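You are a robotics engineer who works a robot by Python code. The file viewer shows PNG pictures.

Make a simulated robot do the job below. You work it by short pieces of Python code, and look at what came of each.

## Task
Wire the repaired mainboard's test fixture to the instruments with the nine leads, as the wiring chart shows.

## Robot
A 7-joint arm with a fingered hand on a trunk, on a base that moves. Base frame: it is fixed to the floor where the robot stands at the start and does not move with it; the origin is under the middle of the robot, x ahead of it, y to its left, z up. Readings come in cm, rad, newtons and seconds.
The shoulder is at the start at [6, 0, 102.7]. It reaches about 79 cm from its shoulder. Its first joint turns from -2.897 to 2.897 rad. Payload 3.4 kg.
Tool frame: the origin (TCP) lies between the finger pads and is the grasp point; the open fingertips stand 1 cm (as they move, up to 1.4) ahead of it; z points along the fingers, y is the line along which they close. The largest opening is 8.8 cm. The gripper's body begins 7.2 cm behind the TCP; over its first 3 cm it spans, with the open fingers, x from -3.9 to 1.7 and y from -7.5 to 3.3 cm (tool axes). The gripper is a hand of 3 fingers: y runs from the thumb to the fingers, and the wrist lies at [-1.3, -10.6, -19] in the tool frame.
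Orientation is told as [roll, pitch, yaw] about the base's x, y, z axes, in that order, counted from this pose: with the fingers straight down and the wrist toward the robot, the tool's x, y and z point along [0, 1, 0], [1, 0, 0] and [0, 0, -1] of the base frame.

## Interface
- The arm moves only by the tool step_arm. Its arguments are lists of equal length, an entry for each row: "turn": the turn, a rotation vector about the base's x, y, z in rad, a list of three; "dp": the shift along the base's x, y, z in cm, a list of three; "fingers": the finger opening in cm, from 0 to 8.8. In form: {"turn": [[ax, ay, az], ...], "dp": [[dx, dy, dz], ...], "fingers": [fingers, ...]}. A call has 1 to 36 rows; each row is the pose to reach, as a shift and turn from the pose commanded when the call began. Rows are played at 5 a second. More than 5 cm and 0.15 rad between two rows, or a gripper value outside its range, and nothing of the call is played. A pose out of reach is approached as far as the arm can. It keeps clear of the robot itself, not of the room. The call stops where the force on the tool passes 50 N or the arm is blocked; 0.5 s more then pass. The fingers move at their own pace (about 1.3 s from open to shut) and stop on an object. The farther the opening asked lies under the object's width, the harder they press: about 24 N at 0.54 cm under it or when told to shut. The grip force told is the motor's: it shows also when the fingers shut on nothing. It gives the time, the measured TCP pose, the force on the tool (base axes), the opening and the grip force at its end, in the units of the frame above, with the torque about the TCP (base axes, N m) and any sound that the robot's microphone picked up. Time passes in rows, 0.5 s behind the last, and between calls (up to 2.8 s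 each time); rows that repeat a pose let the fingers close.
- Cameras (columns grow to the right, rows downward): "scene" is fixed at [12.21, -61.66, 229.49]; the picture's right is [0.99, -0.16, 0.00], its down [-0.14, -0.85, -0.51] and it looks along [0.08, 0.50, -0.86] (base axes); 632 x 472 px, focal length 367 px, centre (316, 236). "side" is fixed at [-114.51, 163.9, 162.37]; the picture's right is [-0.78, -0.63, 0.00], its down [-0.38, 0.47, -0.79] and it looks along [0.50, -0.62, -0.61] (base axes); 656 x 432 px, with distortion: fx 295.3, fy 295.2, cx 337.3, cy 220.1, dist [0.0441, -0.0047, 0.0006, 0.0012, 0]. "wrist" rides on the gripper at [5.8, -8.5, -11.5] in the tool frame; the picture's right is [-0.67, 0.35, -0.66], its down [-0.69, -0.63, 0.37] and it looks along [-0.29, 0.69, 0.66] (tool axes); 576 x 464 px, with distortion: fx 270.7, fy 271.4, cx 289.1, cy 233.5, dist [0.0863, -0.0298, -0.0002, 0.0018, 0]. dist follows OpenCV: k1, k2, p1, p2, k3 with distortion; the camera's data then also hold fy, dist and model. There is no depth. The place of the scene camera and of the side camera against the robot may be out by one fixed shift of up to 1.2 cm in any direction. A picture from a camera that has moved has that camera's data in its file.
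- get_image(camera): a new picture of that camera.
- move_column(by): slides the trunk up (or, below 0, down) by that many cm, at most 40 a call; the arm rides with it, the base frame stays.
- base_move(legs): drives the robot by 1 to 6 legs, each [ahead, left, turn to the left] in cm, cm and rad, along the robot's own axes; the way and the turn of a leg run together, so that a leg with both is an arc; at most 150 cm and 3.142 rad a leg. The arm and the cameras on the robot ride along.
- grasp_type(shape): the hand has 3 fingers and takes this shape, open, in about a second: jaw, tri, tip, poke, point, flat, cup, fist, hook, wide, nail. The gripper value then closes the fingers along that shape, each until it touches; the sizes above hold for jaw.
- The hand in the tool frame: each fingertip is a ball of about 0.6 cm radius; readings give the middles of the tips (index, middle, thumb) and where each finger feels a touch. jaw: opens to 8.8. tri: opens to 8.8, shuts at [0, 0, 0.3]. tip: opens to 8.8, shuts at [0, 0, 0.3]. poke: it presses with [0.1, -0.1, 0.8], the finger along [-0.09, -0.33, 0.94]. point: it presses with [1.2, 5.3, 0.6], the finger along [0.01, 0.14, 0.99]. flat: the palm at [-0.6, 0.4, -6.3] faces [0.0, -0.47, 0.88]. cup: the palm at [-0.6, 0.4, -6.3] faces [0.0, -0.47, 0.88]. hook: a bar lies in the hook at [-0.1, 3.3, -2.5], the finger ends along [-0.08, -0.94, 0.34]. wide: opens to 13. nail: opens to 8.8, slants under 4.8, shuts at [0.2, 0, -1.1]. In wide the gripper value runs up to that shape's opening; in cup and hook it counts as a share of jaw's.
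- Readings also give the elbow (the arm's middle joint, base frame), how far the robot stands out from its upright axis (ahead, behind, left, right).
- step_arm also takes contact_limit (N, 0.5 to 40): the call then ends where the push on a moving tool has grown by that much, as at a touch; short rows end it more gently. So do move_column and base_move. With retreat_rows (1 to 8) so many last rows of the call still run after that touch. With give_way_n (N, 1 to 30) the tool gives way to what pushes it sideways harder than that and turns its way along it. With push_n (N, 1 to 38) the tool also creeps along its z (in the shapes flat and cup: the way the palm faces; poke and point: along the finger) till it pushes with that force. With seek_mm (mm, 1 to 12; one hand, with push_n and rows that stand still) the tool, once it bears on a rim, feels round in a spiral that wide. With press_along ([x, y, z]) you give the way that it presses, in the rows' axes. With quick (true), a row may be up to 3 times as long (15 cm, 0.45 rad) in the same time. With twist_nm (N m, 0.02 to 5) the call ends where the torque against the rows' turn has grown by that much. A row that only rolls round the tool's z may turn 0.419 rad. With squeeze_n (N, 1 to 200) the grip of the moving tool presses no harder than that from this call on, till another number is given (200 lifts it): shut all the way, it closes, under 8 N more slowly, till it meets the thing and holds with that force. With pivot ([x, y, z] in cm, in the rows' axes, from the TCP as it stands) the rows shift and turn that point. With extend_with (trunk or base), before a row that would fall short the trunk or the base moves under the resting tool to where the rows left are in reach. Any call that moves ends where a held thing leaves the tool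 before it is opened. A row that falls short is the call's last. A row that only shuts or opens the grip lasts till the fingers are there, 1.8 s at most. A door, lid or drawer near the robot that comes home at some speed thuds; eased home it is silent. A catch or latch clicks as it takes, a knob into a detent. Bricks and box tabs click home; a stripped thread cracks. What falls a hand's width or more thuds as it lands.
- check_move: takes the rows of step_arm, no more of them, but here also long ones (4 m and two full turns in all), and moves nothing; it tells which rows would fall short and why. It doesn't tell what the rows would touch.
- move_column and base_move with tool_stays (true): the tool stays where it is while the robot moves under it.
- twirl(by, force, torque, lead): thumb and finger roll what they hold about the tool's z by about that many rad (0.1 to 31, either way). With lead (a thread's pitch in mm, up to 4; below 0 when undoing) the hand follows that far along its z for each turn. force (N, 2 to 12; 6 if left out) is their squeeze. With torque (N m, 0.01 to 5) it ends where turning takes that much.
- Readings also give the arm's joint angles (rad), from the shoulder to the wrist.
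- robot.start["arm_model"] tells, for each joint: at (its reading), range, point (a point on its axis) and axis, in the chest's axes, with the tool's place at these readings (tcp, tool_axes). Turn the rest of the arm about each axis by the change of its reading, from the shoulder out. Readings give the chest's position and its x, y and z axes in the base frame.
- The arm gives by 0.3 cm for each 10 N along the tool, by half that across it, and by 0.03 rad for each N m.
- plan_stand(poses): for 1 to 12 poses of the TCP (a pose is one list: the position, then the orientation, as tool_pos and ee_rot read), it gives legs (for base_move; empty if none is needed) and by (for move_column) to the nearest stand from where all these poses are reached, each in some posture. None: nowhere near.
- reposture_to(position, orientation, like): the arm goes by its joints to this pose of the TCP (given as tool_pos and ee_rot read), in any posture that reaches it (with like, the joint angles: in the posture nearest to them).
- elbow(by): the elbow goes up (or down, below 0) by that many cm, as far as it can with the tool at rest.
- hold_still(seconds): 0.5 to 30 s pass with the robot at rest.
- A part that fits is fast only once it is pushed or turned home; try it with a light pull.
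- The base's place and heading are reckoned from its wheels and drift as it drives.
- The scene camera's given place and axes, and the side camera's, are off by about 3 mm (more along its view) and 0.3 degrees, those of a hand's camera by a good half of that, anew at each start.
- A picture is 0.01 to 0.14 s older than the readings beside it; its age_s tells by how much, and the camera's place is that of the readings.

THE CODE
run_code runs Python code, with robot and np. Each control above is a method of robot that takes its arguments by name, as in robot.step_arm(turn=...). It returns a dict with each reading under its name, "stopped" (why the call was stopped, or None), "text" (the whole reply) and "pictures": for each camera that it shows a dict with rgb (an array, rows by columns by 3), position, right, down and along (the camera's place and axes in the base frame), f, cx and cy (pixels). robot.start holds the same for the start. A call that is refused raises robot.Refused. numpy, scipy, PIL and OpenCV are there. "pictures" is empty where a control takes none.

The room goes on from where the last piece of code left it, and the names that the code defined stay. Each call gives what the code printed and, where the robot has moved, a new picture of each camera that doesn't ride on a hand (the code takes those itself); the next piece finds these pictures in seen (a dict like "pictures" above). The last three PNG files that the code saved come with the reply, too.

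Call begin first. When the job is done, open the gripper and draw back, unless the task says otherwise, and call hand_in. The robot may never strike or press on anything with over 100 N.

Request:
begin()

```text
The code runs in /workdir/runs/start0.
t: 0.0
tool_pos: [36.45, -7.12, 116.78]
ee_rot: [0.0, -0.001, 0.001]
contact_force: [0.0, 0.7, 0.5]
ft_torque: [-0.03, -0.01, 0.0]
gripper_width: 8.76
gripper_force: 0.0
shape: jaw
fingertips: [[0.49, 4.96, 0.15], [-0.79, 4.94, 0.32], [0.06, -5.1, 0.09]]
joint angles: [0.126, -0.473, -0.171, 1.873, 0.115, 1.117, -0.321]
elbow: [-2.69, 0.48, 127.38]
trunk travel left (down, up): [-50.0, 9.0]
robot x, y, heading: [0.08, -0.21, -0.006]
stands out: [42.8, 24.5, 24.0, 23.7]
chest position: [-0.09, 0.03, 102.7]
chest axes: [[1.0, 0.0, 0.0008], [0.0, 1.0, -0.0004], [-0.0008, 0.0004, 1.0]]
at 0 s; pictures: scene, side
```

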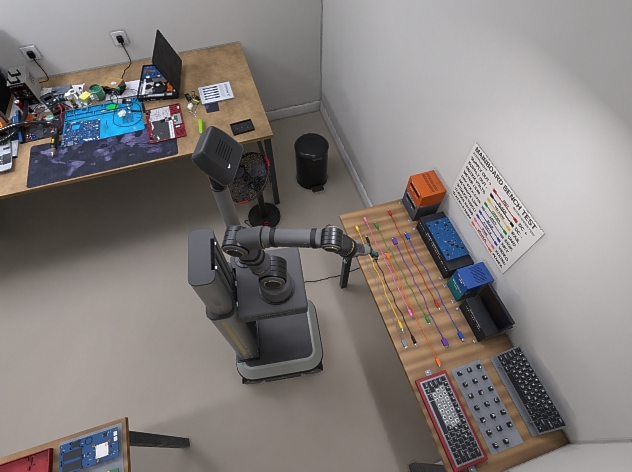

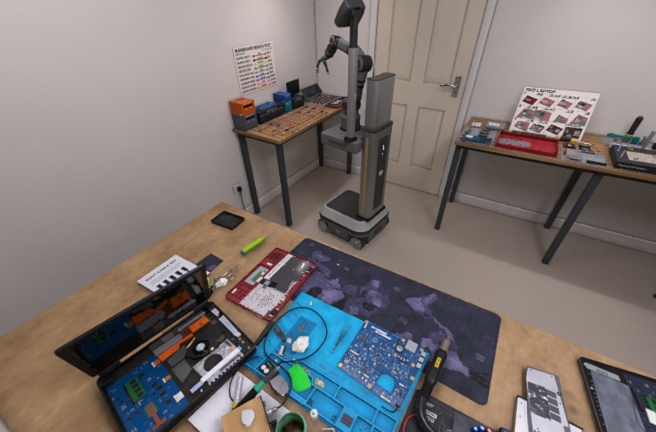

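```python
from PIL import Image
import cv2, json
print(robot.start.keys())
print(robot.start['arm_model'])
r=robot.get_image(camera='wrist')
print(r.keys()); print(r['text'])
p=r['pictures']['wrist']
print({k:v for k,v in p.items() if k!='rgb'})
Image.fromarray(p['rgb']).resize((1152,928),Image.LANCZOS).save('w.png')
s=robot.start['pictures']['scene']
print({k:v for k,v in s.items() if k!='rgb'})
Image.fromarray(s['rgb']).crop((320,130,580,400)).resize((1300,1350),Image.LANCZOS).save('s.png')
```

```text
dict_keys(['stopped', 'text', 't', 'tool_pos', 'ee_rot', 'contact_force', 'ft_torque', 'gripper_width', 'gripper_force', 'shape', 'fingertips', 'joint angles', 'elbow', 'trunk travel left (down, up)', 'robot x, y, heading', 'stands out', 'chest position', 'chest axes', 'pictures', 'arm_model'])
{'at': [0.12619, -0.47211, -0.17157, 1.87309, 0.11537, 1.11666, -0.32184], 'range': [[-2.86234, 2.86234], [-1.46608, 2.05949], [-2.56563, 2.56563], [0.03491, 2.56563], [-2.86234, 2.86234], [-2.00713, 2.00713], [-3.00197, 3.00197]], 'point': [[6.07, -0.04, -15.32], [6.08, -0.05, 0.03], [2.56, 0.4, 6.99], [-2.74, 0.47, 24.76], [6.05, -2.45, 29.74], [26.01, -8.46, 33.16], [30.21, -8.45, 27.56]], 'axis': [[-0.0008, 0.0004, -1.0], [0.1258, 0.9921, 0.0003], [-0.4505, 0.0568, 0.8909], [0.2749, 0.9583, 0.0779], [0.945, -0.2843, 0.1618], [0.2527, 0.9486, 0.1906], [0.6011, 0.0004, -0.7992]], 'slides': [False, False, False, False, False, False, False], 'tcp': [36.58, -7.18, 14.17], 'tool_axes': [[-0.0001, 1.0, 0.0004], [1.0, 0.0001, -0.0009], [-0.0009, 0.0004, -1.0]]}
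dict_keys(['stopped', 'text', 'taken', 'pictures'])
taken
{'position': array([ 27.92,  -1.13, 128.41]), 'right': array([ 0.3484, -0.669 ,  0.6566]), 'down': array([-0.6297, -0.6859, -0.3647]), 'along': array([ 0.6944, -0.2864, -0.6601]), 'f': 270.7, 'cx': 289.1, 'cy': 233.5, 'fy': 271.4, 'dist': array([ 0.0863, -0.0298, -0.0002,  0.0018,  0.    ]), 'model': 'radial', 'age_s': 0.017}
{'position': array([ 12.21, -61.66, 229.49]), 'right': array([ 0.9866, -0.163 ,  0.    ]), 'down': array([-0.1402, -0.8488, -0.5098]), 'along': array([ 0.0831,  0.503 , -0.8603]), 'f': 367.0, 'cx': 316.0, 'cy': 236.0, 'age_s': 0.087}
at 0 s; pictures: w.png, s.png
```

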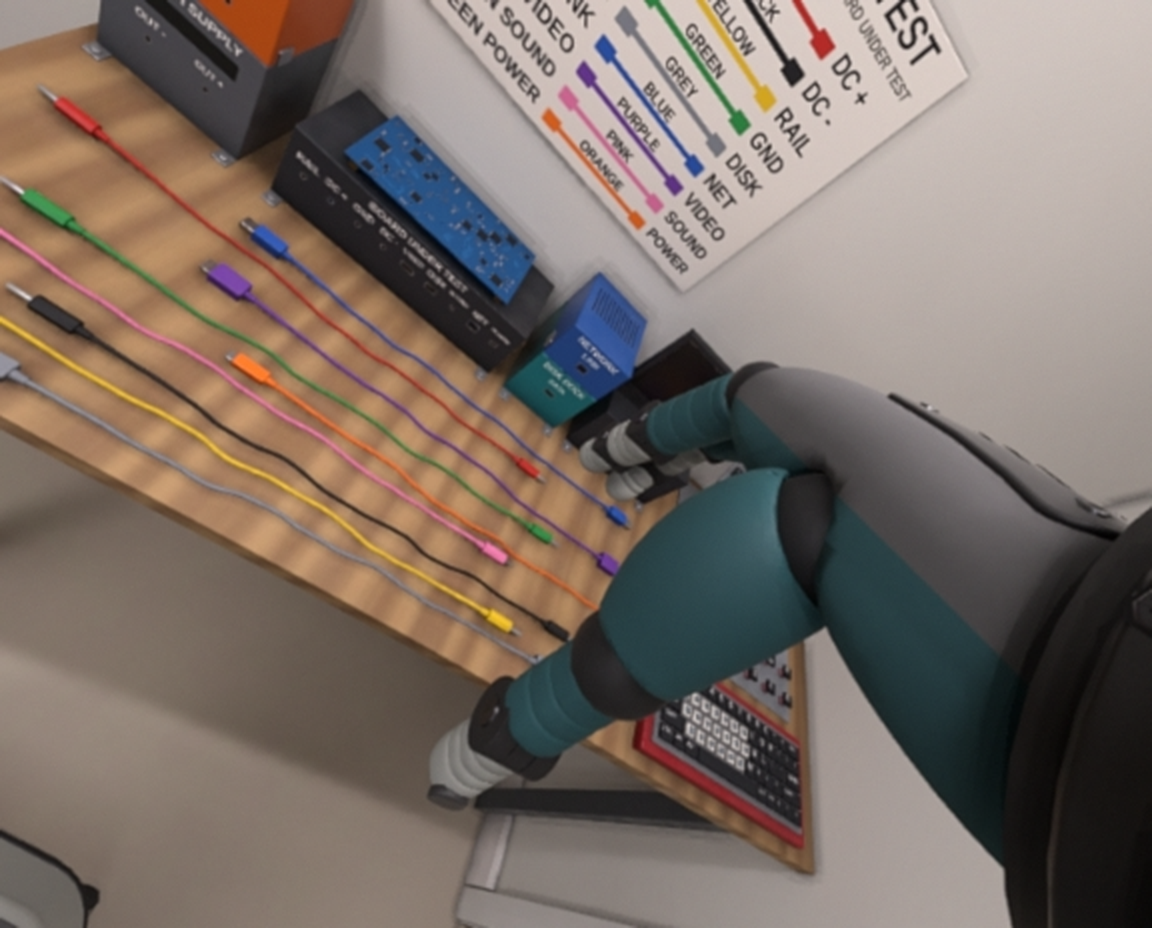

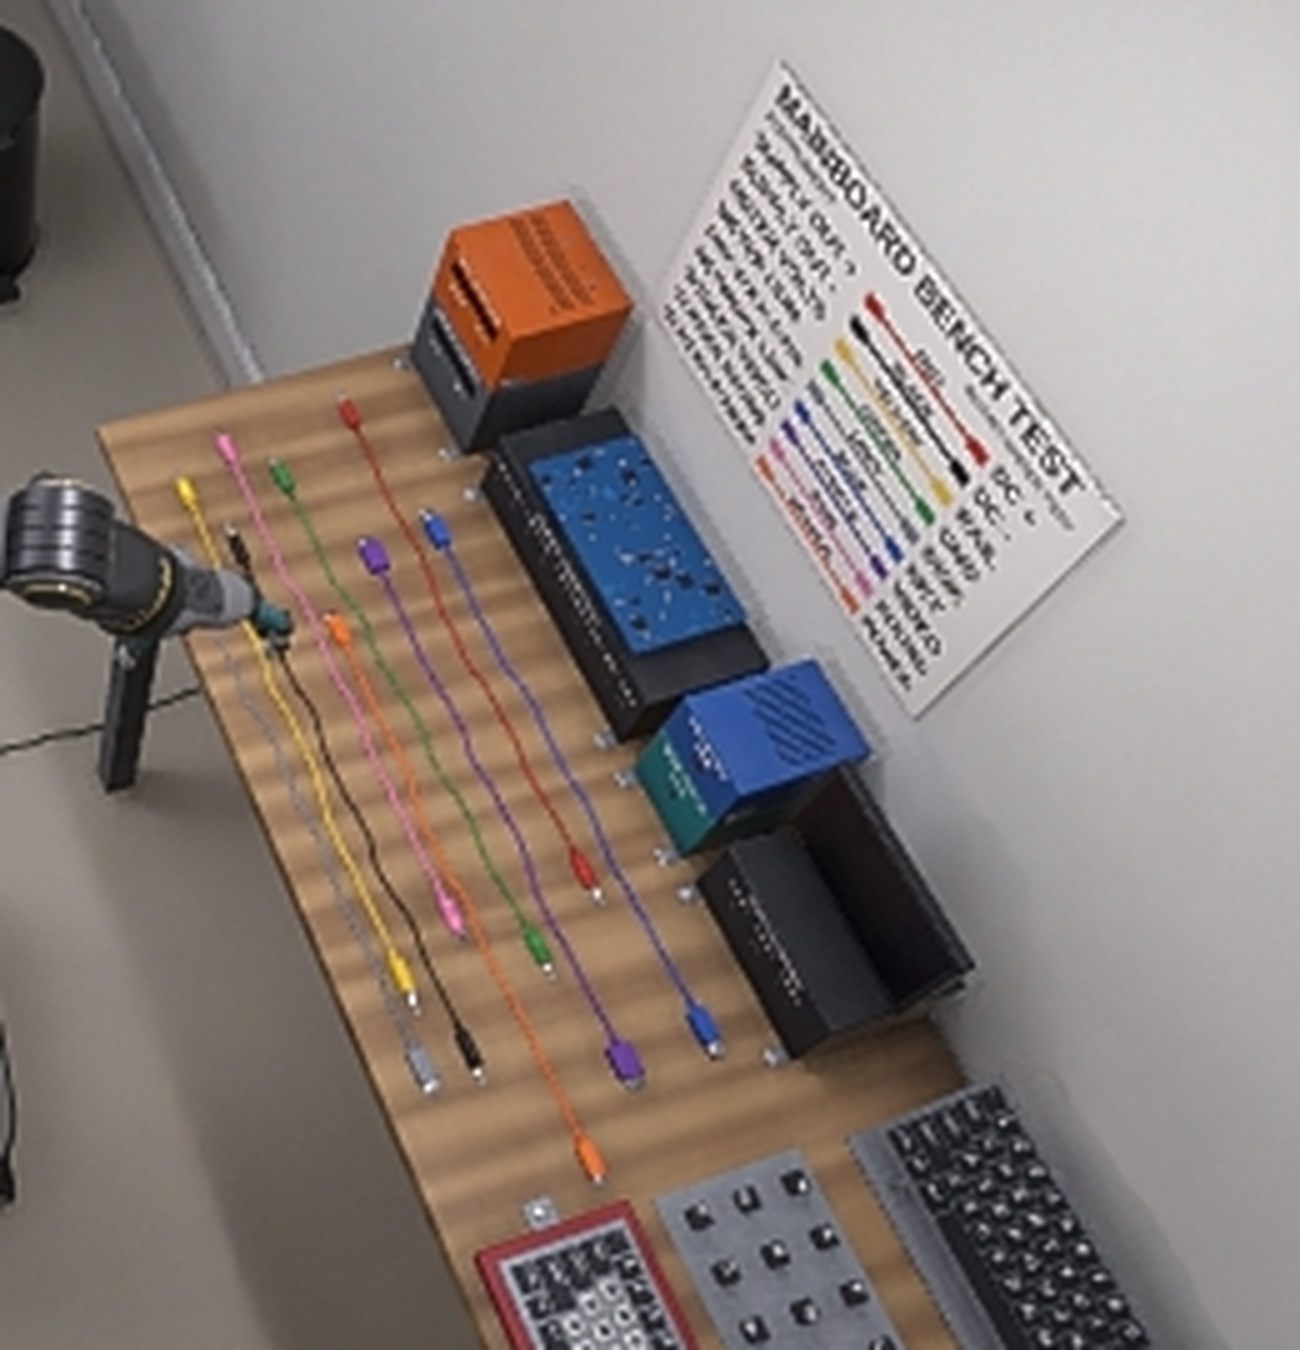

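```python
lib = r'''
import numpy as np, cv2, pickle, os
from PIL import Image, ImageDraw
from scipy.spatial.transform import Rotation as Rot
np.set_printoptions(precision=3, suppress=True, linewidth=150)
R0=np.array([[0,1,0],[1,0,0],[0,0,-1]],float).T
def rpy2R(e): return Rot.from_euler('xyz',e).as_matrix()@R0
def R2rpy(R): return Rot.from_matrix(R@R0.T).as_euler('xyz')
def unit(v): v=np.array(v,float); return v/np.linalg.norm(v)
def camK(c):
    return np.array([[c['f'],0,c['cx']],[0,c.get('fy',c['f']),c['cy']],[0,0,1.]]), np.array(c.get('dist',np.zeros(5)),float)
def camR(c):
    M=np.array([c['right'],c['down'],c['along']],float)
    u,s,vt=np.linalg.svd(M); return u@vt
def ray(c,uv):
    K,D=camK(c)
    n=cv2.undistortPointsIter(np.array(uv,float).reshape(1,1,2),K,D,None,None,(3,50,1e-9)).ravel()
    return np.array(c['position'],float), unit(camR(c).T@np.array([n[0],n[1],1.]))
def proj(c,P):
    K,D=camK(c); P=np.array(P,float); sh=P.shape
    Q=(P.reshape(-1,3)-c['position'])@camR(c).T
    x=Q[:,0]/Q[:,2]; y=Q[:,1]/Q[:,2]; r2=x*x+y*y
    k=1+D[0]*r2+D[1]*r2*r2+D[4]*r2**3
    xd=x*k+2*D[2]*x*y+D[3]*(r2+2*x*x); yd=y*k+D[2]*(r2+2*y*y)+2*D[3]*x*y
    uv=np.stack([K[0,0]*xd+K[0,2],K[1,1]*yd+K[1,2]],1)
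    bad=(Q[:,2]<=0)|(r2>3.2); uv[bad]=-9999
    return uv.reshape(sh[:-1]+(2,))
def onplane(c,uv,p0,n):
    o,d=ray(c,uv); return o+d*np.dot(np.array(p0)-o,n)/np.dot(d,n)
def onz(c,uv,z): return onplane(c,uv,[0,0,z],[0,0,1])
def tri(obs):
    A=np.zeros((3,3));b=np.zeros(3)
    for c,uv in obs:
        o,d=ray(c,uv);M=np.eye(3)-np.outer(d,d);A+=M;b+=M@o
    P=np.linalg.solve(A,b)
    return P,[np.round(proj(c,P)-np.array(uv),1) for c,uv in obs]
'''
open('lib.py','w').write(lib); exec(lib)
w0=p; s0=s
def S(x,y): return (320+(x+.5)/5-.5,130+(y+.5)/5-.5)
def W(x,y): return ((x+.5)/2-.5,(y+.5)/2-.5)
pairs={'redL':((349,414),(78,116)),'greenL':((283,477),(48,207)),'blueL':((436,530),(268,239)),'purpL':((373,554),(230,281)),
'redR':((584,870),(528,467)),'greenR':((538,947),(541,534)),'pinkR':((451,912),(495,552)),'yelR':((402,973),(500,620)),'blueR':((703,1026),(617,516)),
'screw1':((470,494),(270,199)),'screw2':((603,739),(480,374)),'screw0':((446,454),(222,157)),'screw00':((402,364),(92,49)),'chartBR':((916,717),(682,291)),'chartTR':((1125,519),(968,77)),
'fixTL':((503,437),(298,124)),'fixTR':((645,703),(527,336))}
for k,(a,b) in pairs.items():
    print(k,*tri([(s0,S(*a)),(w0,W(*b))]))
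```

```text
redL [64.123 32.522 81.072] [array([-0., -0.]), array([0.1, 0.2])]
greenL [55.962 26.5   81.139] [array([-0. , -0.1]), array([0.4, 0.5])]
blueL [68.799 18.534 80.98 ] [array([ 0. , -0.2]), array([0.2, 0.6])]
purpL [62.159 16.788 81.089] [array([-0.,  0.]), array([-0. , -0.1])]
redR [ 71.655 -15.909  80.714] [array([ 0.1, -0.1]), array([-0. ,  0.2])]
greenR [ 65.665 -21.739  80.644] [array([ 0., -0.]), array([-0.,  0.])]
pinkR [ 59.214 -17.832  81.257] [array([ 0., -0.]), array([-0.,  0.])]
yelR [ 53.761 -22.156  81.139] [array([ 0., -0.]), array([-0.,  0.])]
blueR [ 76.802 -30.266  80.723] [array([ 0., -0.]), array([-0. ,  0.1])]
screw1 [73.315 22.046 80.457] [array([-0., -0.]), array([0., 0.])]
screw2 [77.488 -4.355 80.263] [array([ 0.1, -0.1]), array([-0. ,  0.3])]
screw0 [72.107 26.471 81.144] [array([-0. , -0.1]), array([0.2, 0.3])]
screw00 [71.28  38.314 80.09 ] [array([-0.1, -0.3]), array([0.9, 1.1])]
chartBR [ 93.363 -14.158  99.911] [array([-0. ,  0.1]), array([ 0. , -0.2])]
chartTR [ 93.345 -14.323 130.019] [array([ 0. , -0.1]), array([-0. ,  0.2])]
fixTL [74.805 22.96  88.619] [array([-0. , -0.1]), array([0.1, 0.2])]
fixTR [78.48  -4.872 88.751] [array([ 0.2, -0.5]), array([0., 1.])]
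at 0 s; pictures: none, as the robot has not moved
```

```python
import time
lib2 = r'''
ST={}
def upd(r):
    if 'tool_pos' in r:
        ST['r']=r; ST['p']=np.array(r['tool_pos'],float); ST['R']=rpy2R(r['ee_rot']); ST['q']=np.array(r['joint angles'])
    return r
def brief(r):
    print('t',r.get('t'),'p',np.array(r['tool_pos']),'rpy',np.array(r['ee_rot']),'F',r['contact_force'],'T',r['ft_torque'],'w',r['gripper_width'],'gf',r['gripper_force'],'STOP:' if r['stopped'] else '',r['stopped'] or '')
def rows_to(wps,step=4.0,astep=0.12,p0=None,R0_=None,g0=None):
    # wps: list of (pos,R,fingers)
    p0=ST['p'] if p0 is None else p0; Ra=ST['R'] if R0_ is None else R0_
    turn=[];dp=[];fg=[]; pc=p0;Rc=Ra
    for (p,R,g) in wps:
        p=np.array(p,float); rv=Rot.from_matrix(R@Rc.T).as_rotvec()
        n=int(max(1,np.ceil(np.linalg.norm(p-pc)/step),np.ceil(np.linalg.norm(rv)/astep)))
        for i in range(1,n+1):
            Ri=Rot.from_rotvec(rv*i/n).as_matrix()@Rc
            turn.append(Rot.from_matrix(Ri@Ra.T).as_rotvec().tolist()); dp.append((pc+(p-pc)*i/n-p0).tolist()); fg.append(float(g))
        pc=p;Rc=R
    return dict(turn=turn,dp=dp,fingers=fg)
def go(p=None,R=None,g=None,step=4.0,astep=0.12,quiet=False,hold=0,**kw):
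    p=ST['p'] if p is None else p; R=ST['R'] if R is None else R
    g=ST['g'] if g is None else g; ST['g']=g
    while True:
        a=rows_to([(p,R,g)],step,astep)
        for k in a: a[k]=a[k]+[a[k][-1]]*hold
        last=len(a['dp'])<=36
        r=upd(robot.step_arm(**{k:v[:36] for k,v in a.items()},**kw))
        if last or r['stopped']: break
    if not quiet or r['stopped']: brief(r)
    return r
def chk(p,R,g=None):
    a=dict(turn=[Rot.from_matrix(R@ST['R'].T).as_rotvec().tolist()],dp=[(np.array(p)-ST['p']).tolist()],fingers=[ST['g'] if g is None else g])
    return robot.check_move(**a)['text']
PICS=globals().get('PICS',[])
def snap(name=None,scale=2):
    c=robot.get_image(camera='wrist')['pictures']['wrist']
    c['tp']=ST['p'].copy(); c['tR']=ST['R'].copy(); c['base']=list(ST['r']['robot x, y, heading']); c['q']=ST['q'].copy(); c['id']=len(PICS); c['tips']=ST['r']['fingertips']
    PICS.append(c)
    if name: Image.fromarray(c['rgb']).resize((576*scale,464*scale),Image.LANCZOS).save(name)
    return c
'''
open('lib2.py','w').write(lib2); exec(lib2)
upd(robot.start); ST['g']=8.8
CT=ST['R'].T@(w0['position']-ST['p']); CR=ST['R'].T@camR(w0).T
print(CT,CR)
print(robot.start['text'])
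for d in ([10,10,0],[20,10,-10],[30,10,-15]):
    print(chk(ST['p']+d,ST['R']))
sd=robot.start['pictures']['side']
Image.fromarray(sd['rgb']).crop((210,0,430,260)).resize((1100,1300),Image.LANCZOS).save('s.png')
```

```text
[  5.999  -8.512 -11.639] [[-0.669 -0.685 -0.287]
 [ 0.348 -0.631  0.693]
 [-0.656  0.364  0.661]]
t: 0.0
tool_pos: [36.45, -7.12, 116.78]
ee_rot: [0.0, -0.001, 0.001]
contact_force: [0.0, 0.7, 0.5]
ft_torque: [-0.03, -0.01, 0.0]
gripper_width: 8.76
gripper_force: 0.0
shape: jaw
fingertips: [[0.49, 4.96, 0.15], [-0.79, 4.94, 0.32], [0.06, -5.1, 0.09]]
joint angles: [0.126, -0.473, -0.171, 1.873, 0.115, 1.117, -0.321]
elbow: [-2.69, 0.48, 127.38]
trunk travel left (down, up): [-50.0, 9.0]
robot x, y, heading: [0.08, -0.21, -0.006]
stands out: [42.8, 24.5, 24.0, 23.7]
chest position: [-0.09, 0.03, 102.7]
chest axes: [[1.0, 0.0, 0.0008], [0.0, 1.0, -0.0004], [-0.0008, 0.0004, 1.0]]
every row is in reach
fingertips at the last pose, as now bent (base frame): [[51.4, 3.4, 116.7], [51.5, 2.0, 116.6], [41.5, 2.9, 116.8]]
every row is in reach
fingertips at the last pose, as now bent (base frame): [[61.4, 3.4, 106.7], [61.5, 2.0, 106.6], [51.5, 2.9, 106.8]]
every row is in reach
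fingertips at the last pose, as now bent (base frame): [[71.4, 3.4, 101.7], [71.5, 2.0, 101.6], [61.5, 2.9, 101.8]]
at 0 s; pictures: scene, side, s.png
```

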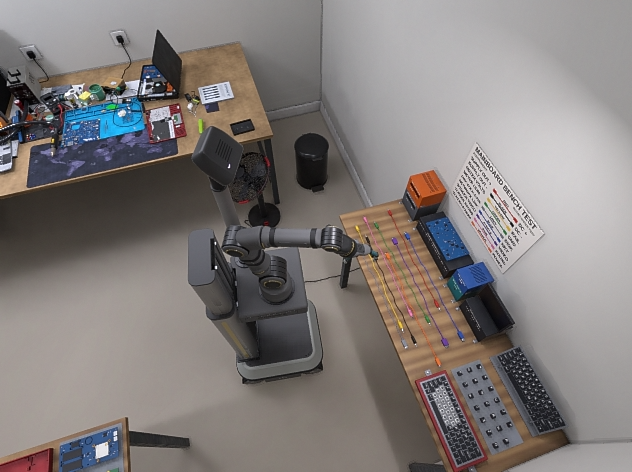

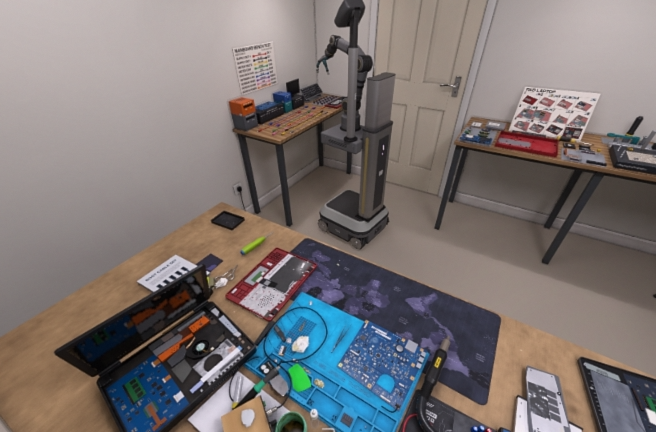

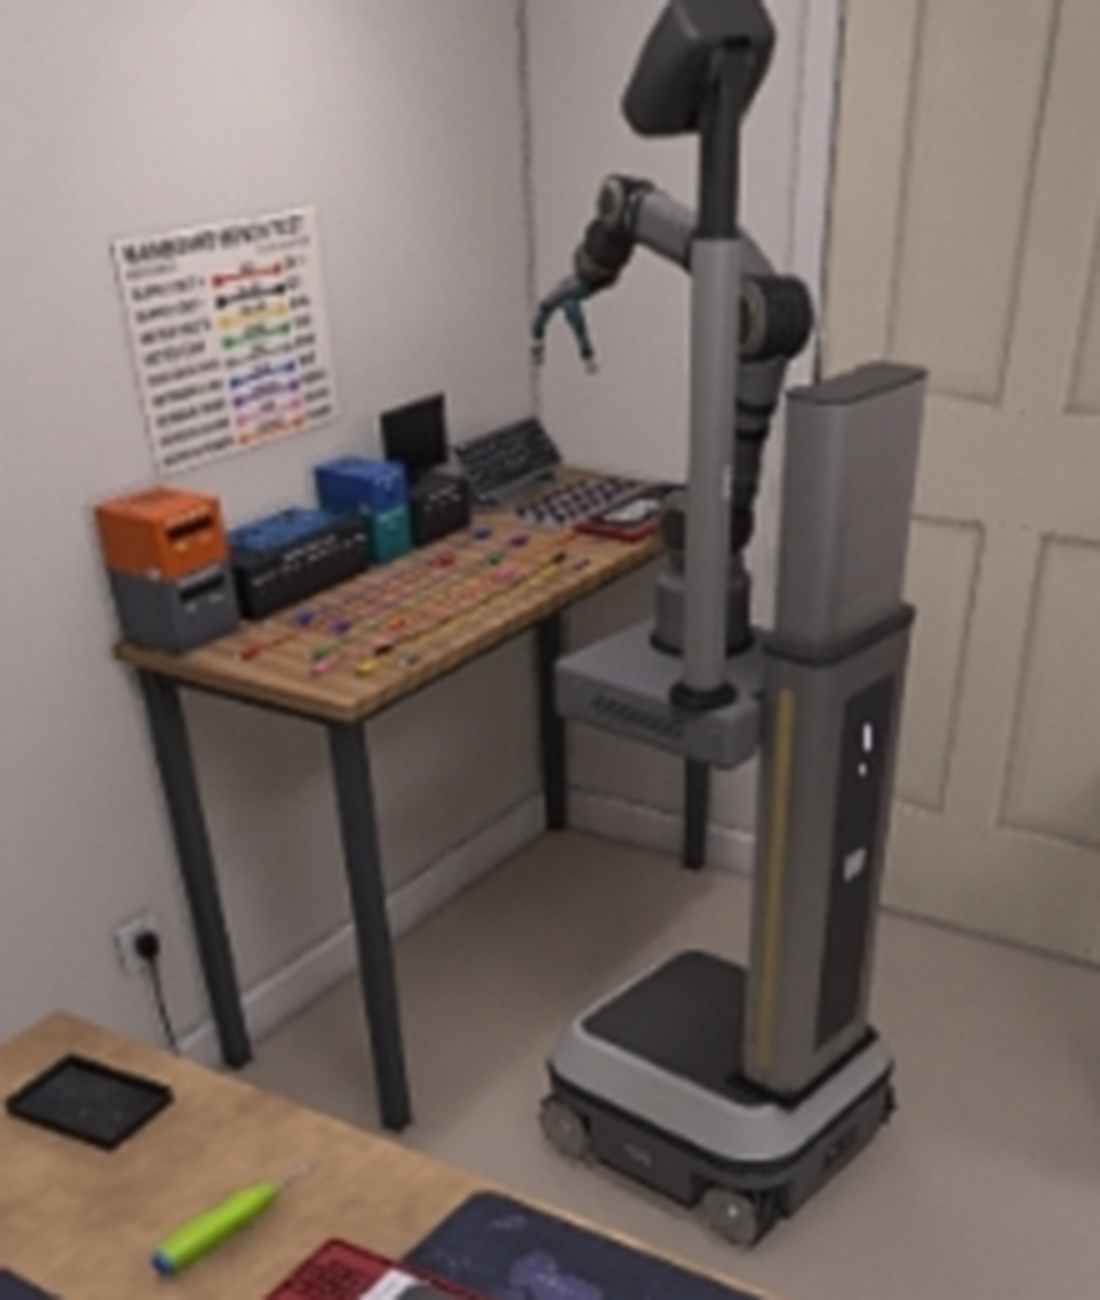

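```python
go([56,4,114],rpy2R([0,-0.55,0.45]))
c=snap('w.png')
print(ST['R'].T@(c['position']-ST['p']))
def rect(c,o,ex,ey,w,h,ppc):
    # image of plane: o = top-left, ex right, ey down
    X,Y=np.meshgrid((np.arange(int(w*ppc))+.5)/ppc,(np.arange(int(h*ppc))+.5)/ppc)
    P=np.array(o)+X[...,None]*np.array(ex)+Y[...,None]*np.array(ey)
    uv=proj(c,P).astype(np.float32)
    return cv2.remap(c['rgb'],uv[...,0],uv[...,1],cv2.INTER_CUBIC)
th=np.radians(8.3); ex=np.array([np.sin(th),-np.cos(th),0]); en=np.array([np.cos(th),np.sin(th),0])
Image.fromarray(rect(c,np.array([93.35,-14.2,133])-ex*44,ex,[0,0,-1],48,36,25)).save('c.png')
```

```text
t 2.0 p [ 56.11   4.12 114.2 ] rpy [ 0.001 -0.549  0.443] F [0.3, -0.5, -0.2] T [0.03, 0.01, -0.05] w 8.78 gf 0.1  
[  5.895  -8.43  -11.364]
at 2 s; pictures: scene, side, w.png, c.png
```

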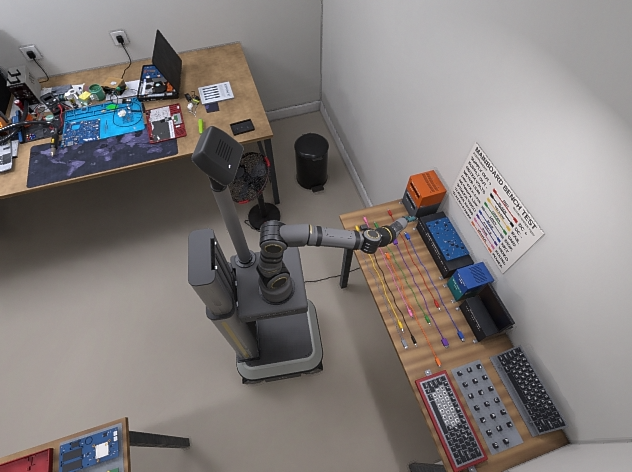

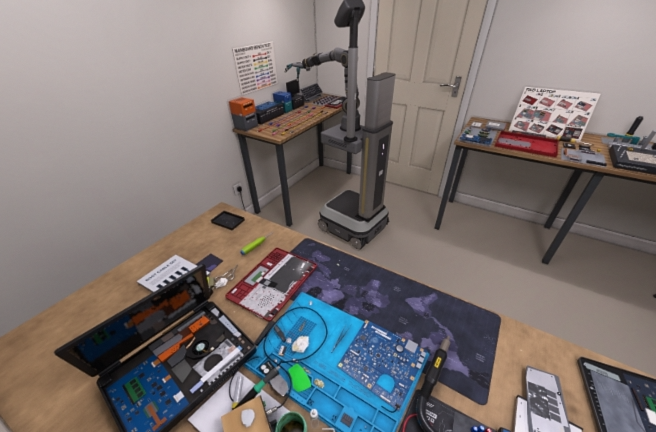

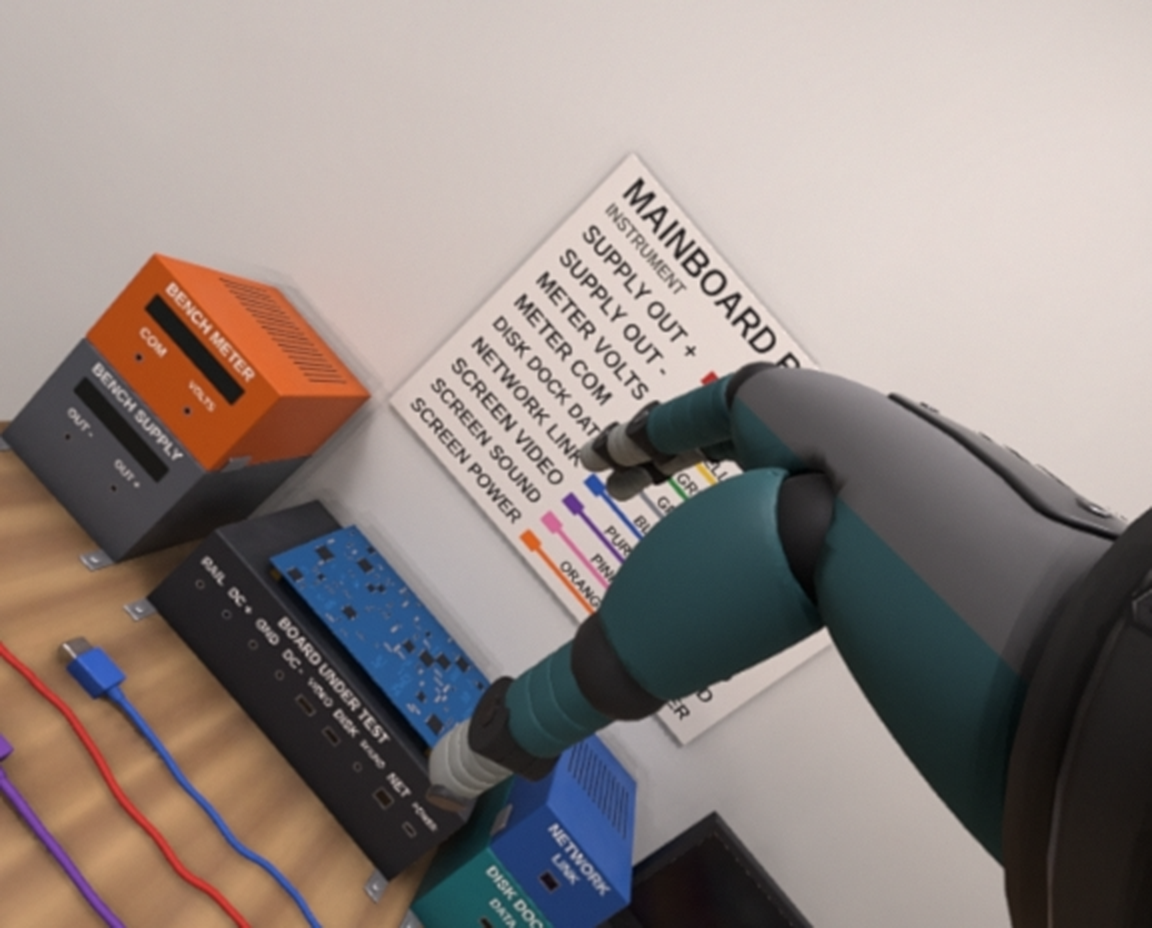

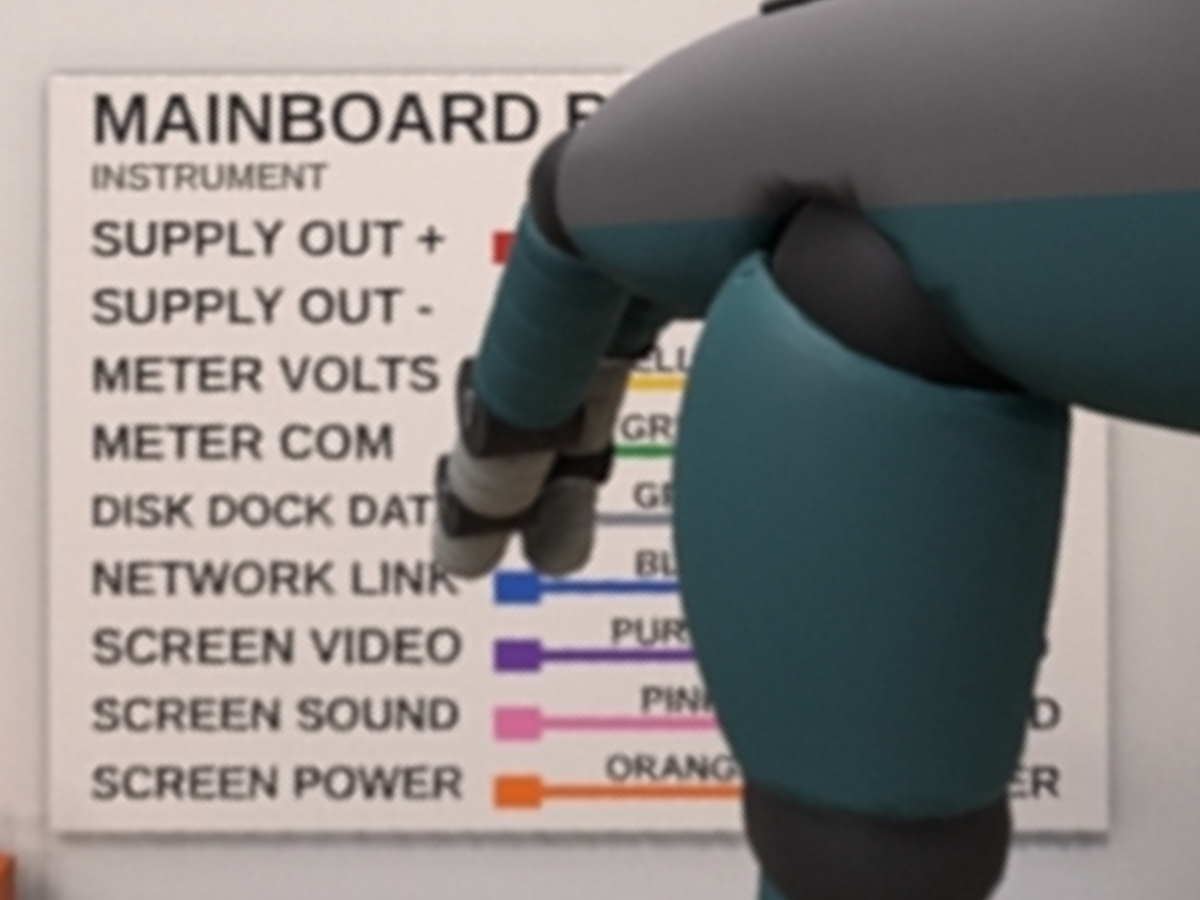

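```python
for a in [(98,431),(250,815),(420,1200),(400,345)]:
    print(onz(s0,S(*a),80.3))
sc=robot.get_image(camera='scene')['pictures']['scene']
for a in [(307,307),(303,248),(240,320)]:
    print('chest',onz(sc,a,85))
for a in [(322,367),(315,305)]:
    print('base',onz(sc,a,18))
AM=robot.start['arm_model']
lib3=r'''
_pt=np.array(AM['point']);_ax=np.array([unit(a) for a in AM['axis']]);_q0=np.array(AM['at']);QL=np.array(AM['range'])
_Rt=np.array(AM['tool_axes']).T; u_,s_,v_=np.linalg.svd(_Rt); _Rt=u_@v_; _pt_t=np.array(AM['tcp'])
def _rod(a,t):
    K=np.array([[0,-a[2],a[1]],[a[2],0,-a[0]],[-a[1],a[0],0]]); return np.eye(3)+np.sin(t)*K+(1-np.cos(t))*K@K
def fk(q,full=False):
    R=np.eye(3);t=np.zeros(3);pts=[];axs=[]
    for i in range(7):
        pts.append(R@_pt[i]+t);axs.append(R@_ax[i])
        Ri=_rod(_ax[i],q[i]-_q0[i]); t=t+R@(_pt[i]-Ri@_pt[i]); R=R@Ri
    if full: return R@_pt_t+t,R@_Rt,np.array(pts),np.array(axs)
    return R@_pt_t+t,R@_Rt
def chest(r=None):
    r=ST['r'] if r is None else r
    A=np.array(r['chest axes']).T;u,s,v=np.linalg.svd(A); return np.array(r['chest position']),u@v
'''
open('lib3.py','w').write(lib3); exec(lib3)
cp,cR=chest(); pp,RR=fk(ST['q']); print(cp,cR@pp+cp,ST['p'],R2rpy(cR@RR),R2rpy(ST['R']))
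print(ST['r']['text'])
```

```text
[39.671 35.036 80.3  ]
[44.874 -6.32  80.3  ]
[ 50.376 -39.536  80.3  ]
[71.665 40.285 80.3  ]
chest [ 16.998 -10.011  85.   ]
chest [19.388 17.592 85.   ]
chest [-10.464 -11.011  85.   ]
base [ 22.189 -21.615  18.   ]
base [24.165 14.396 18.   ]
[ -0.05   0.03 102.7 ] [ 56.155   4.064 114.106] [ 56.11   4.12 114.2 ] [ 0.002 -0.547  0.443] [ 0.001 -0.549  0.443]
t: 2.0
tool_pos: [56.11, 4.12, 114.2]
ee_rot: [0.001, -0.549, 0.443]
contact_force: [0.3, -0.5, -0.2]
ft_torque: [0.03, 0.01, -0.05]
gripper_width: 8.78
gripper_force: 0.1
shape: jaw
fingertips: [[0.49, 4.96, 0.15], [-0.79, 4.94, 0.32], [0.06, -5.1, 0.09]]
joint angles: [-0.353, -0.019, -0.501, 1.826, 1.234, 0.578, -1.426]
elbow: [8.7, -0.92, 128.74]
joints allow a turn about the tool's z of: [0.349, -1.745]
trunk travel left (down, up): [-50.0, 9.0]
robot x, y, heading: [0.08, -0.21, -0.006]
stands out: [61.4, 24.5, 24.0, 23.7]
chest position: [-0.05, 0.03, 102.7]
chest axes: [[1.0, 0.0, 0.0004], [0.0, 1.0, -0.0005], [-0.0004, 0.0005, 1.0]]
at 2 s; pictures: none, as the robot has not moved
```

```python
go([42,0,114],rpy2R([0,0,0]))
r=upd(robot.base_move(legs=[[16,1,0.145]])); print(r['text'])
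r=upd(robot.grasp_type(shape='tip')); print(r['text'])
c=snap('w.png')
```

```text
t 4.6 p [ 41.89   0.03 113.93] rpy [0.004 0.001 0.002] F [0.0, 0.4, 0.0] T [0.02, 0.03, -0.02] w 8.78 gf 0.0  
t: 6.1
tool_pos: [57.17, 8.08, 113.97]
ee_rot: [0.003, -0.001, 0.145]
contact_force: [0.1, -0.3, -0.3]
ft_torque: [-0.02, 0.0, -0.01]
gripper_width: 8.78
gripper_force: 0.1
shape: jaw
fingertips: [[0.49, 4.96, 0.15], [-0.79, 4.94, 0.32], [0.06, -5.1, 0.09]]
joint angles: [-0.042, -0.34, -0.073, 1.876, 0.002, 0.96, -0.037]
elbow: [16.46, 1.76, 128.46]
trunk travel left (down, up): [-50.0, 9.0]
robot x, y, heading: [15.81, 2.2, 0.146]
stands out: [48.3, 27.2, 26.4, 26.1]
chest position: [15.64, 2.17, 102.67]
chest axes: [[0.9896, 0.1436, 0.0014], [-0.1436, 0.9896, -0.0005], [-0.0015, 0.0003, 1.0]]
t: 7.0
tool_pos: [57.39, 8.14, 113.91]
ee_rot: [0.003, -0.001, 0.145]
contact_force: [0.5, 0.1, -0.6]
ft_torque: [0.02, -0.02, -0.02]
gripper_width: 8.59
gripper_force: 0.1
shape: tip
fingertips: [[0.06, 4.84, 0.22], [-0.69, -0.26, -3.85], [0.06, -5.1, 0.09]]
joint angles: [-0.042, -0.34, -0.073, 1.876, 0.002, 0.96, -0.037]
elbow: [16.23, 1.61, 128.42]
trunk travel left (down, up): [-50.0, 9.0]
robot x, y, heading: [15.8, 2.19, 0.144]
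stands out: [47.6, 27.2, 26.4, 26.1]
chest position: [15.76, 2.18, 102.66]
chest axes: [[0.9897, 0.1433, 0.0007], [-0.1433, 0.9897, -0.0005], [-0.0007, 0.0004, 1.0]]
at 7 s; pictures: scene, side, w.png
```

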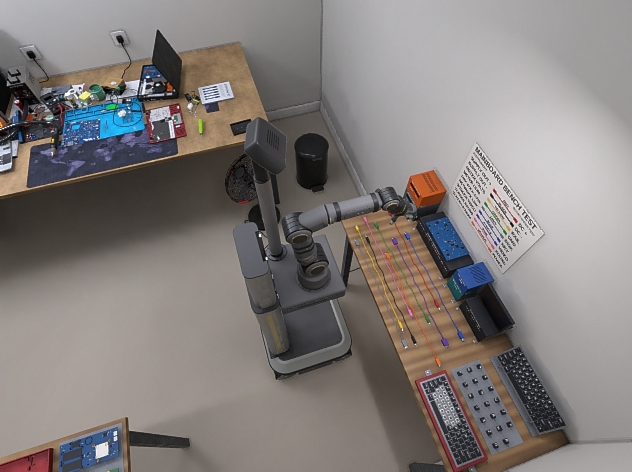

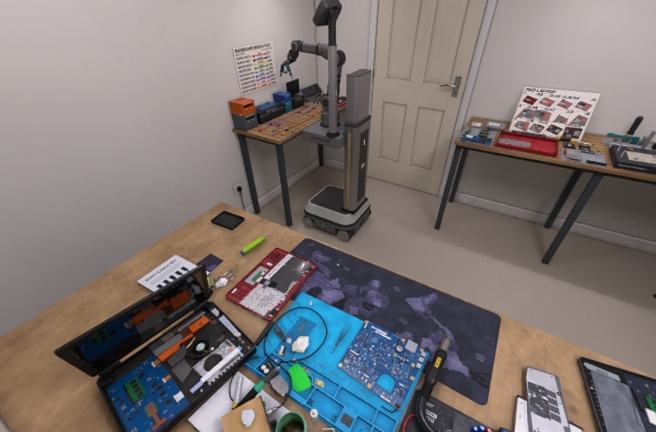

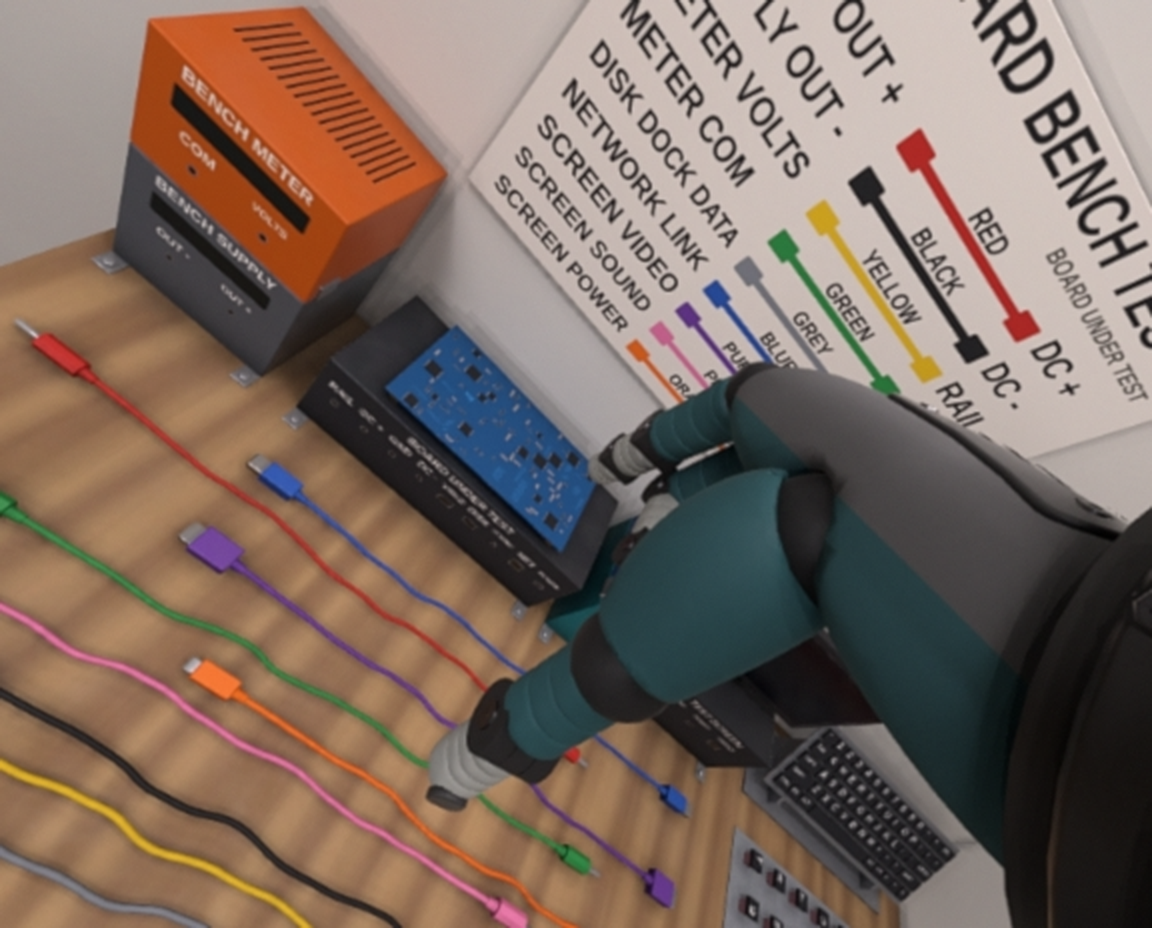

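```python
TH=0.145
def setframe(th):
    global TH,BM
    TH=th; BM=Rot.from_euler('z',th).as_matrix()
setframe(TH)
def B(u,v=None,z=None):
    return np.array(u if v is None else [u,v,z],float)@BM.T
def toB(p): return np.array(p,float)@BM
def BR(roll,pitch,yaw): return BM@rpy2R([roll,pitch,yaw])
LOG=[]
_upd=upd
def upd(r):
    if 'tool_pos' in r: LOG.append({k:v for k,v in r.items() if k!='pictures'})
    return _upd(r)
ims=[]
for v in [18,6,-6,-18,-30,-42]:
    go(B(66,v,94),BR(0,-0.45,0),g=2.0,hold=2)
    c=snap(); ims.append(c['rgb'])
    print(ST['q'])
Image.fromarray(np.vstack([np.hstack(ims[:3]),np.hstack(ims[3:])])).save('w.png')
```

```text
t 10.5 p [62.63 27.16 93.98] rpy [ 0.002 -0.447  0.146] F [0.3, 0.5, -0.1] T [0.01, -0.01, -0.04] w 1.97 gf 0.0  
[ 1.3   -0.904  1.656  2.241 -0.693 -0.227  1.637]
t 11.7 p [64.5  15.5  94.04] rpy [-0.002 -0.456  0.147] F [0.1, 0.3, -0.5] T [0.02, -0.03, -0.02] w 1.97 gf 0.0  
[ 1.52  -0.953  1.529  2.417 -0.695 -0.641  1.48 ]
t 13.2 p [66.19  3.67 93.95] rpy [ 0.    -0.448  0.147] F [0.2, -0.4, -0.2] T [0.02, 0.01, -0.03] w 1.97 gf 0.1  
[ 1.981 -0.894  1.555  2.393 -0.796 -0.984  1.304]
t 15.0 p [67.79 -8.34 93.87] rpy [ 0.    -0.448  0.138] F [-0.3, -0.6, 0.4] T [-0.02, -0.01, -0.02] w 1.97 gf 0.0  
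[ 2.543 -0.881  1.703  2.183 -0.916 -1.223  1.213]
t 16.3 p [ 69.16 -16.45  94.08] rpy [ 0.001 -0.445  0.143] F [0.1, -0.5, 0.2] T [-0.05, 0.0, 0.03] w 1.97 gf 0.1  
[ 2.861 -1.312  1.59   1.934 -0.721 -1.581  1.447]
t 16.5 p [ 69.18 -16.44  94.09] rpy [ 0.005 -0.447  0.144] F [-0.1, 0.4, 0.1] T [0.01, -0.01, -0.05] w 1.97 gf 0.0  
[ 2.859 -1.312  1.59   1.934 -0.717 -1.583  1.447]
at 17 s; pictures: scene, side, w.png
```

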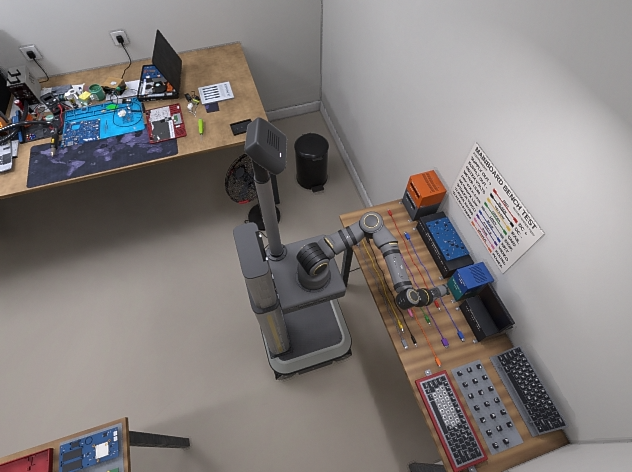

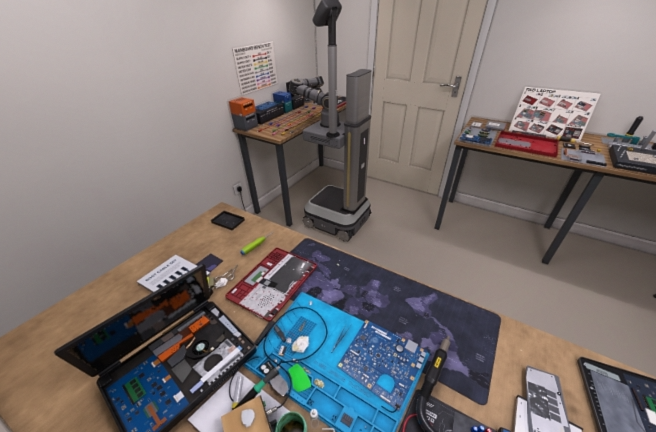

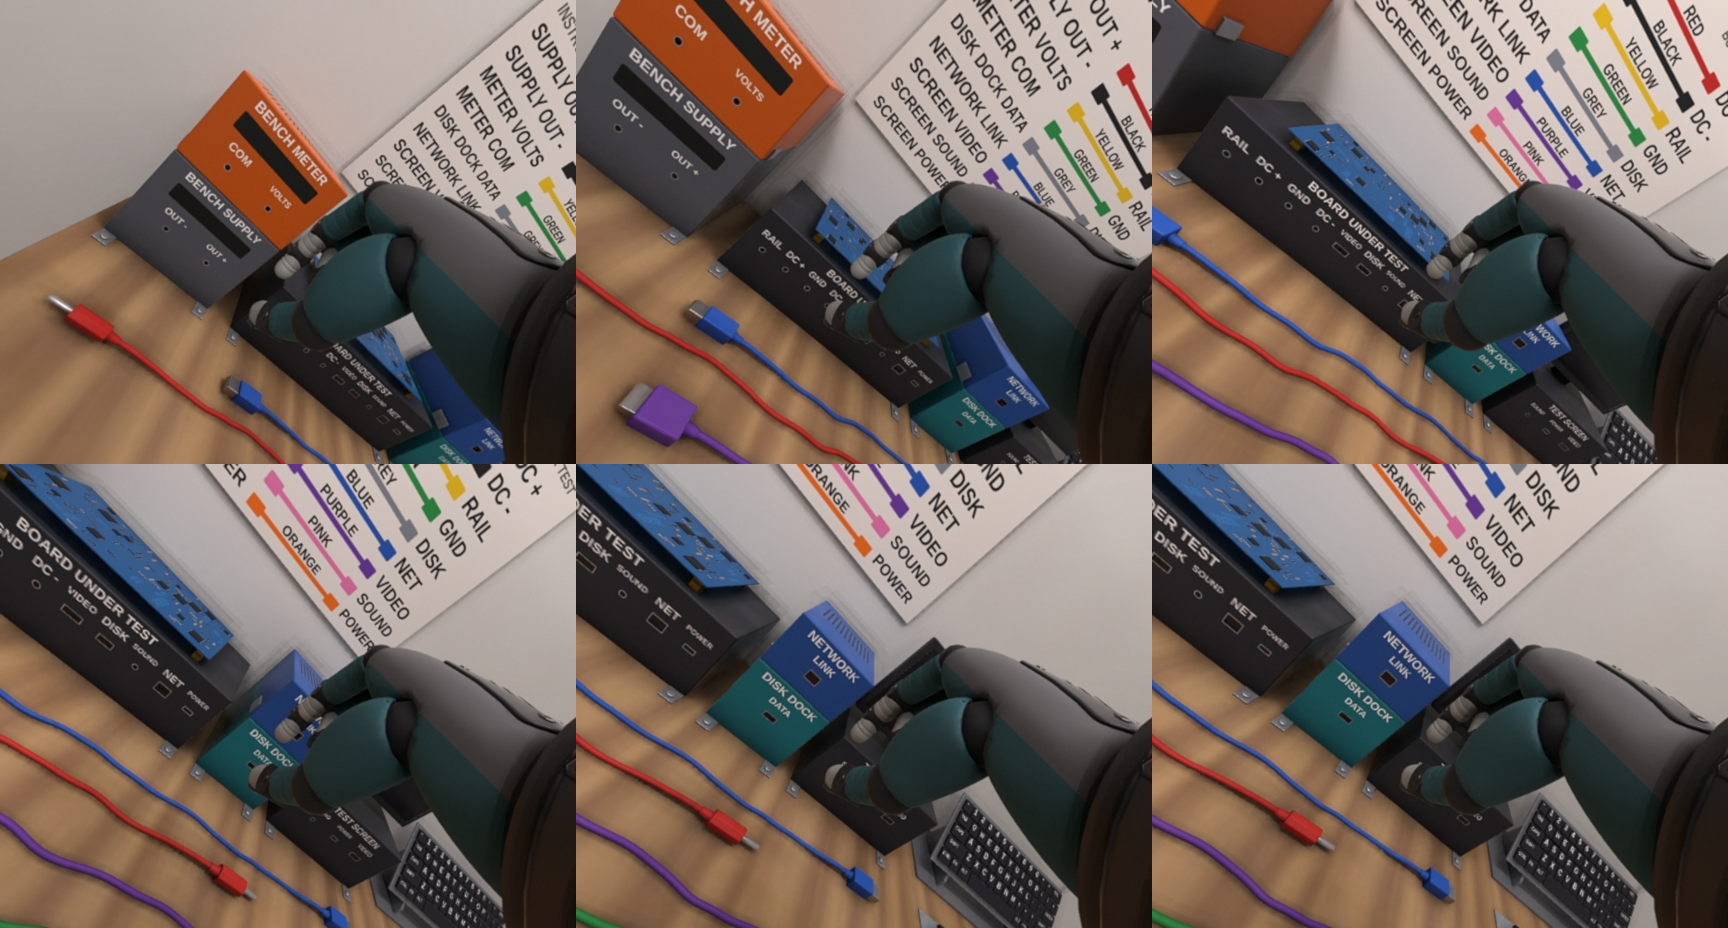

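```python
print(ST['r']['text'])
lib4=r'''
from scipy.optimize import least_squares
def ik(p,R,q0,wq=0.02,ch=None,margin=0.1):
    cp,cR=chest() if ch is None else ch
    pl=cR.T@(np.array(p)-cp); Rl=cR.T@R
    q=np.clip(np.array(q0,float),QL[:,0]+margin,QL[:,1]-margin); qr=q.copy()
    for it in range(150):
        a,b,pts,axs=fk(q,True)
        e=np.r_[(pl-a)/20,Rot.from_matrix(Rl@b.T).as_rotvec()]
        J=np.vstack([np.cross(axs,a-pts).T/20,axs.T])
        Jp=J.T@np.linalg.inv(J@J.T+1e-3*np.eye(6))
        dq=Jp@e+(np.eye(7)-np.linalg.pinv(J)@J)@(qr-q)*(0.2 if it<100 else 0)
        n=np.abs(dq).max()
        if n>0.3: dq*=0.3/n
        q=np.clip(q+dq,QL[:,0]+margin,QL[:,1]-margin)
        if n<1e-4: break
    a,b,pts,axs=fk(q,True)
    return q,np.linalg.norm(pl-a)+20*np.linalg.norm(Rot.from_matrix(Rl@b.T).as_rotvec()),pts@cR.T+cp
'''
open('lib4.py','w').write(lib4); exec(lib4)
for r in LOG:
    cp,cR=chest(r); a,b=fk(r['joint angles']); print(cp,cR@a+cp-r['tool_pos'],Rot.from_matrix(cR@b@rpy2R(r['ee_rot']).T).as_rotvec(),r['elbow'])
for c in PICS[1:]:
    print(c['tR'].T@(c['position']-c['tp']), Rot.from_matrix(CR.T@c['tR'].T@camR(c).T).as_rotvec(), c['age_s'])
```

```text
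t: 16.5
tool_pos: [69.18, -16.44, 94.09]
ee_rot: [0.005, -0.447, 0.144]
contact_force: [-0.1, 0.4, 0.1]
ft_torque: [0.01, -0.01, -0.05]
gripper_width: 1.97
gripper_force: 0.0
shape: tip
fingertips: [[-0.05, 1.65, 0.3], [-0.71, -0.3, -3.9], [0.0, -1.73, 0.27]]
joint angles: [2.859, -1.312, 1.59, 1.934, -0.717, -1.583, 1.447]
elbow: [46.22, 10.37, 109.08]
out of reach, approached as far as the arm can: row 1 (row 1: joint 1 at its end (1 is at the shoulder); short by 3.9 cm and 0.0 rad)
joints allow a turn about the tool's z of: [1.222, 0.0]
trunk travel left (down, up): [-50.0, 9.0]
robot x, y, heading: [15.79, 2.19, 0.144]
stands out: [52.7, 27.2, 26.4, 31.3]
chest position: [15.57, 2.11, 102.56]
chest axes: [[0.9897, 0.1433, 0.0001], [-0.1433, 0.9897, -0.0003], [-0.0001, 0.0003, 1.0]]
[ 15.76   2.23 102.71] [ 0.173 -0.036  0.023] [-0.001  0.001 -0.001] [16.47, 23.2, 118.57]
[ 15.77   2.23 102.62] [ 0.152 -0.016  0.027] [-0.     0.002  0.003] [20.98, 24.59, 117.83]
[ 15.79   2.21 102.66] [0.213 0.054 0.044] [0.    0.001 0.   ] [30.31, 21.39, 119.07]
[ 15.81   2.18 102.64] [0.284 0.011 0.132] [-0.    -0.     0.001] [38.92, 14.35, 118.75]
[ 15.57   2.11 102.56] [-0.15  -0.181 -0.061] [ 0.002  0.001 -0.   ] [46.22, 10.37, 109.08]
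[ 15.57   2.11 102.56] [-0.085 -0.058  0.003] [-0.    -0.001  0.   ] [46.22, 10.37, 109.08]
[  5.888  -8.654 -11.491] [ 0.002 -0.002  0.001] 0.04
[  5.85   -8.361 -11.57 ] [ 0.001 -0.001 -0.001] 0.019
[  5.885  -8.408 -11.621] [ 0.004 -0.001  0.   ] 0.031
[  5.914  -8.311 -11.561] [ 0.003 -0.     0.002] 0.046
[  5.997  -8.311 -11.572] [ 0.003 -0.001 -0.   ] 0.044
[  5.883  -8.403 -11.58 ] [ 0.004 -0.002  0.002] 0.046
[  5.946  -8.431 -11.52 ] [ 0.001  0.002 -0.001] 0.043
at 17 s; pictures: none, as the robot has not moved
```

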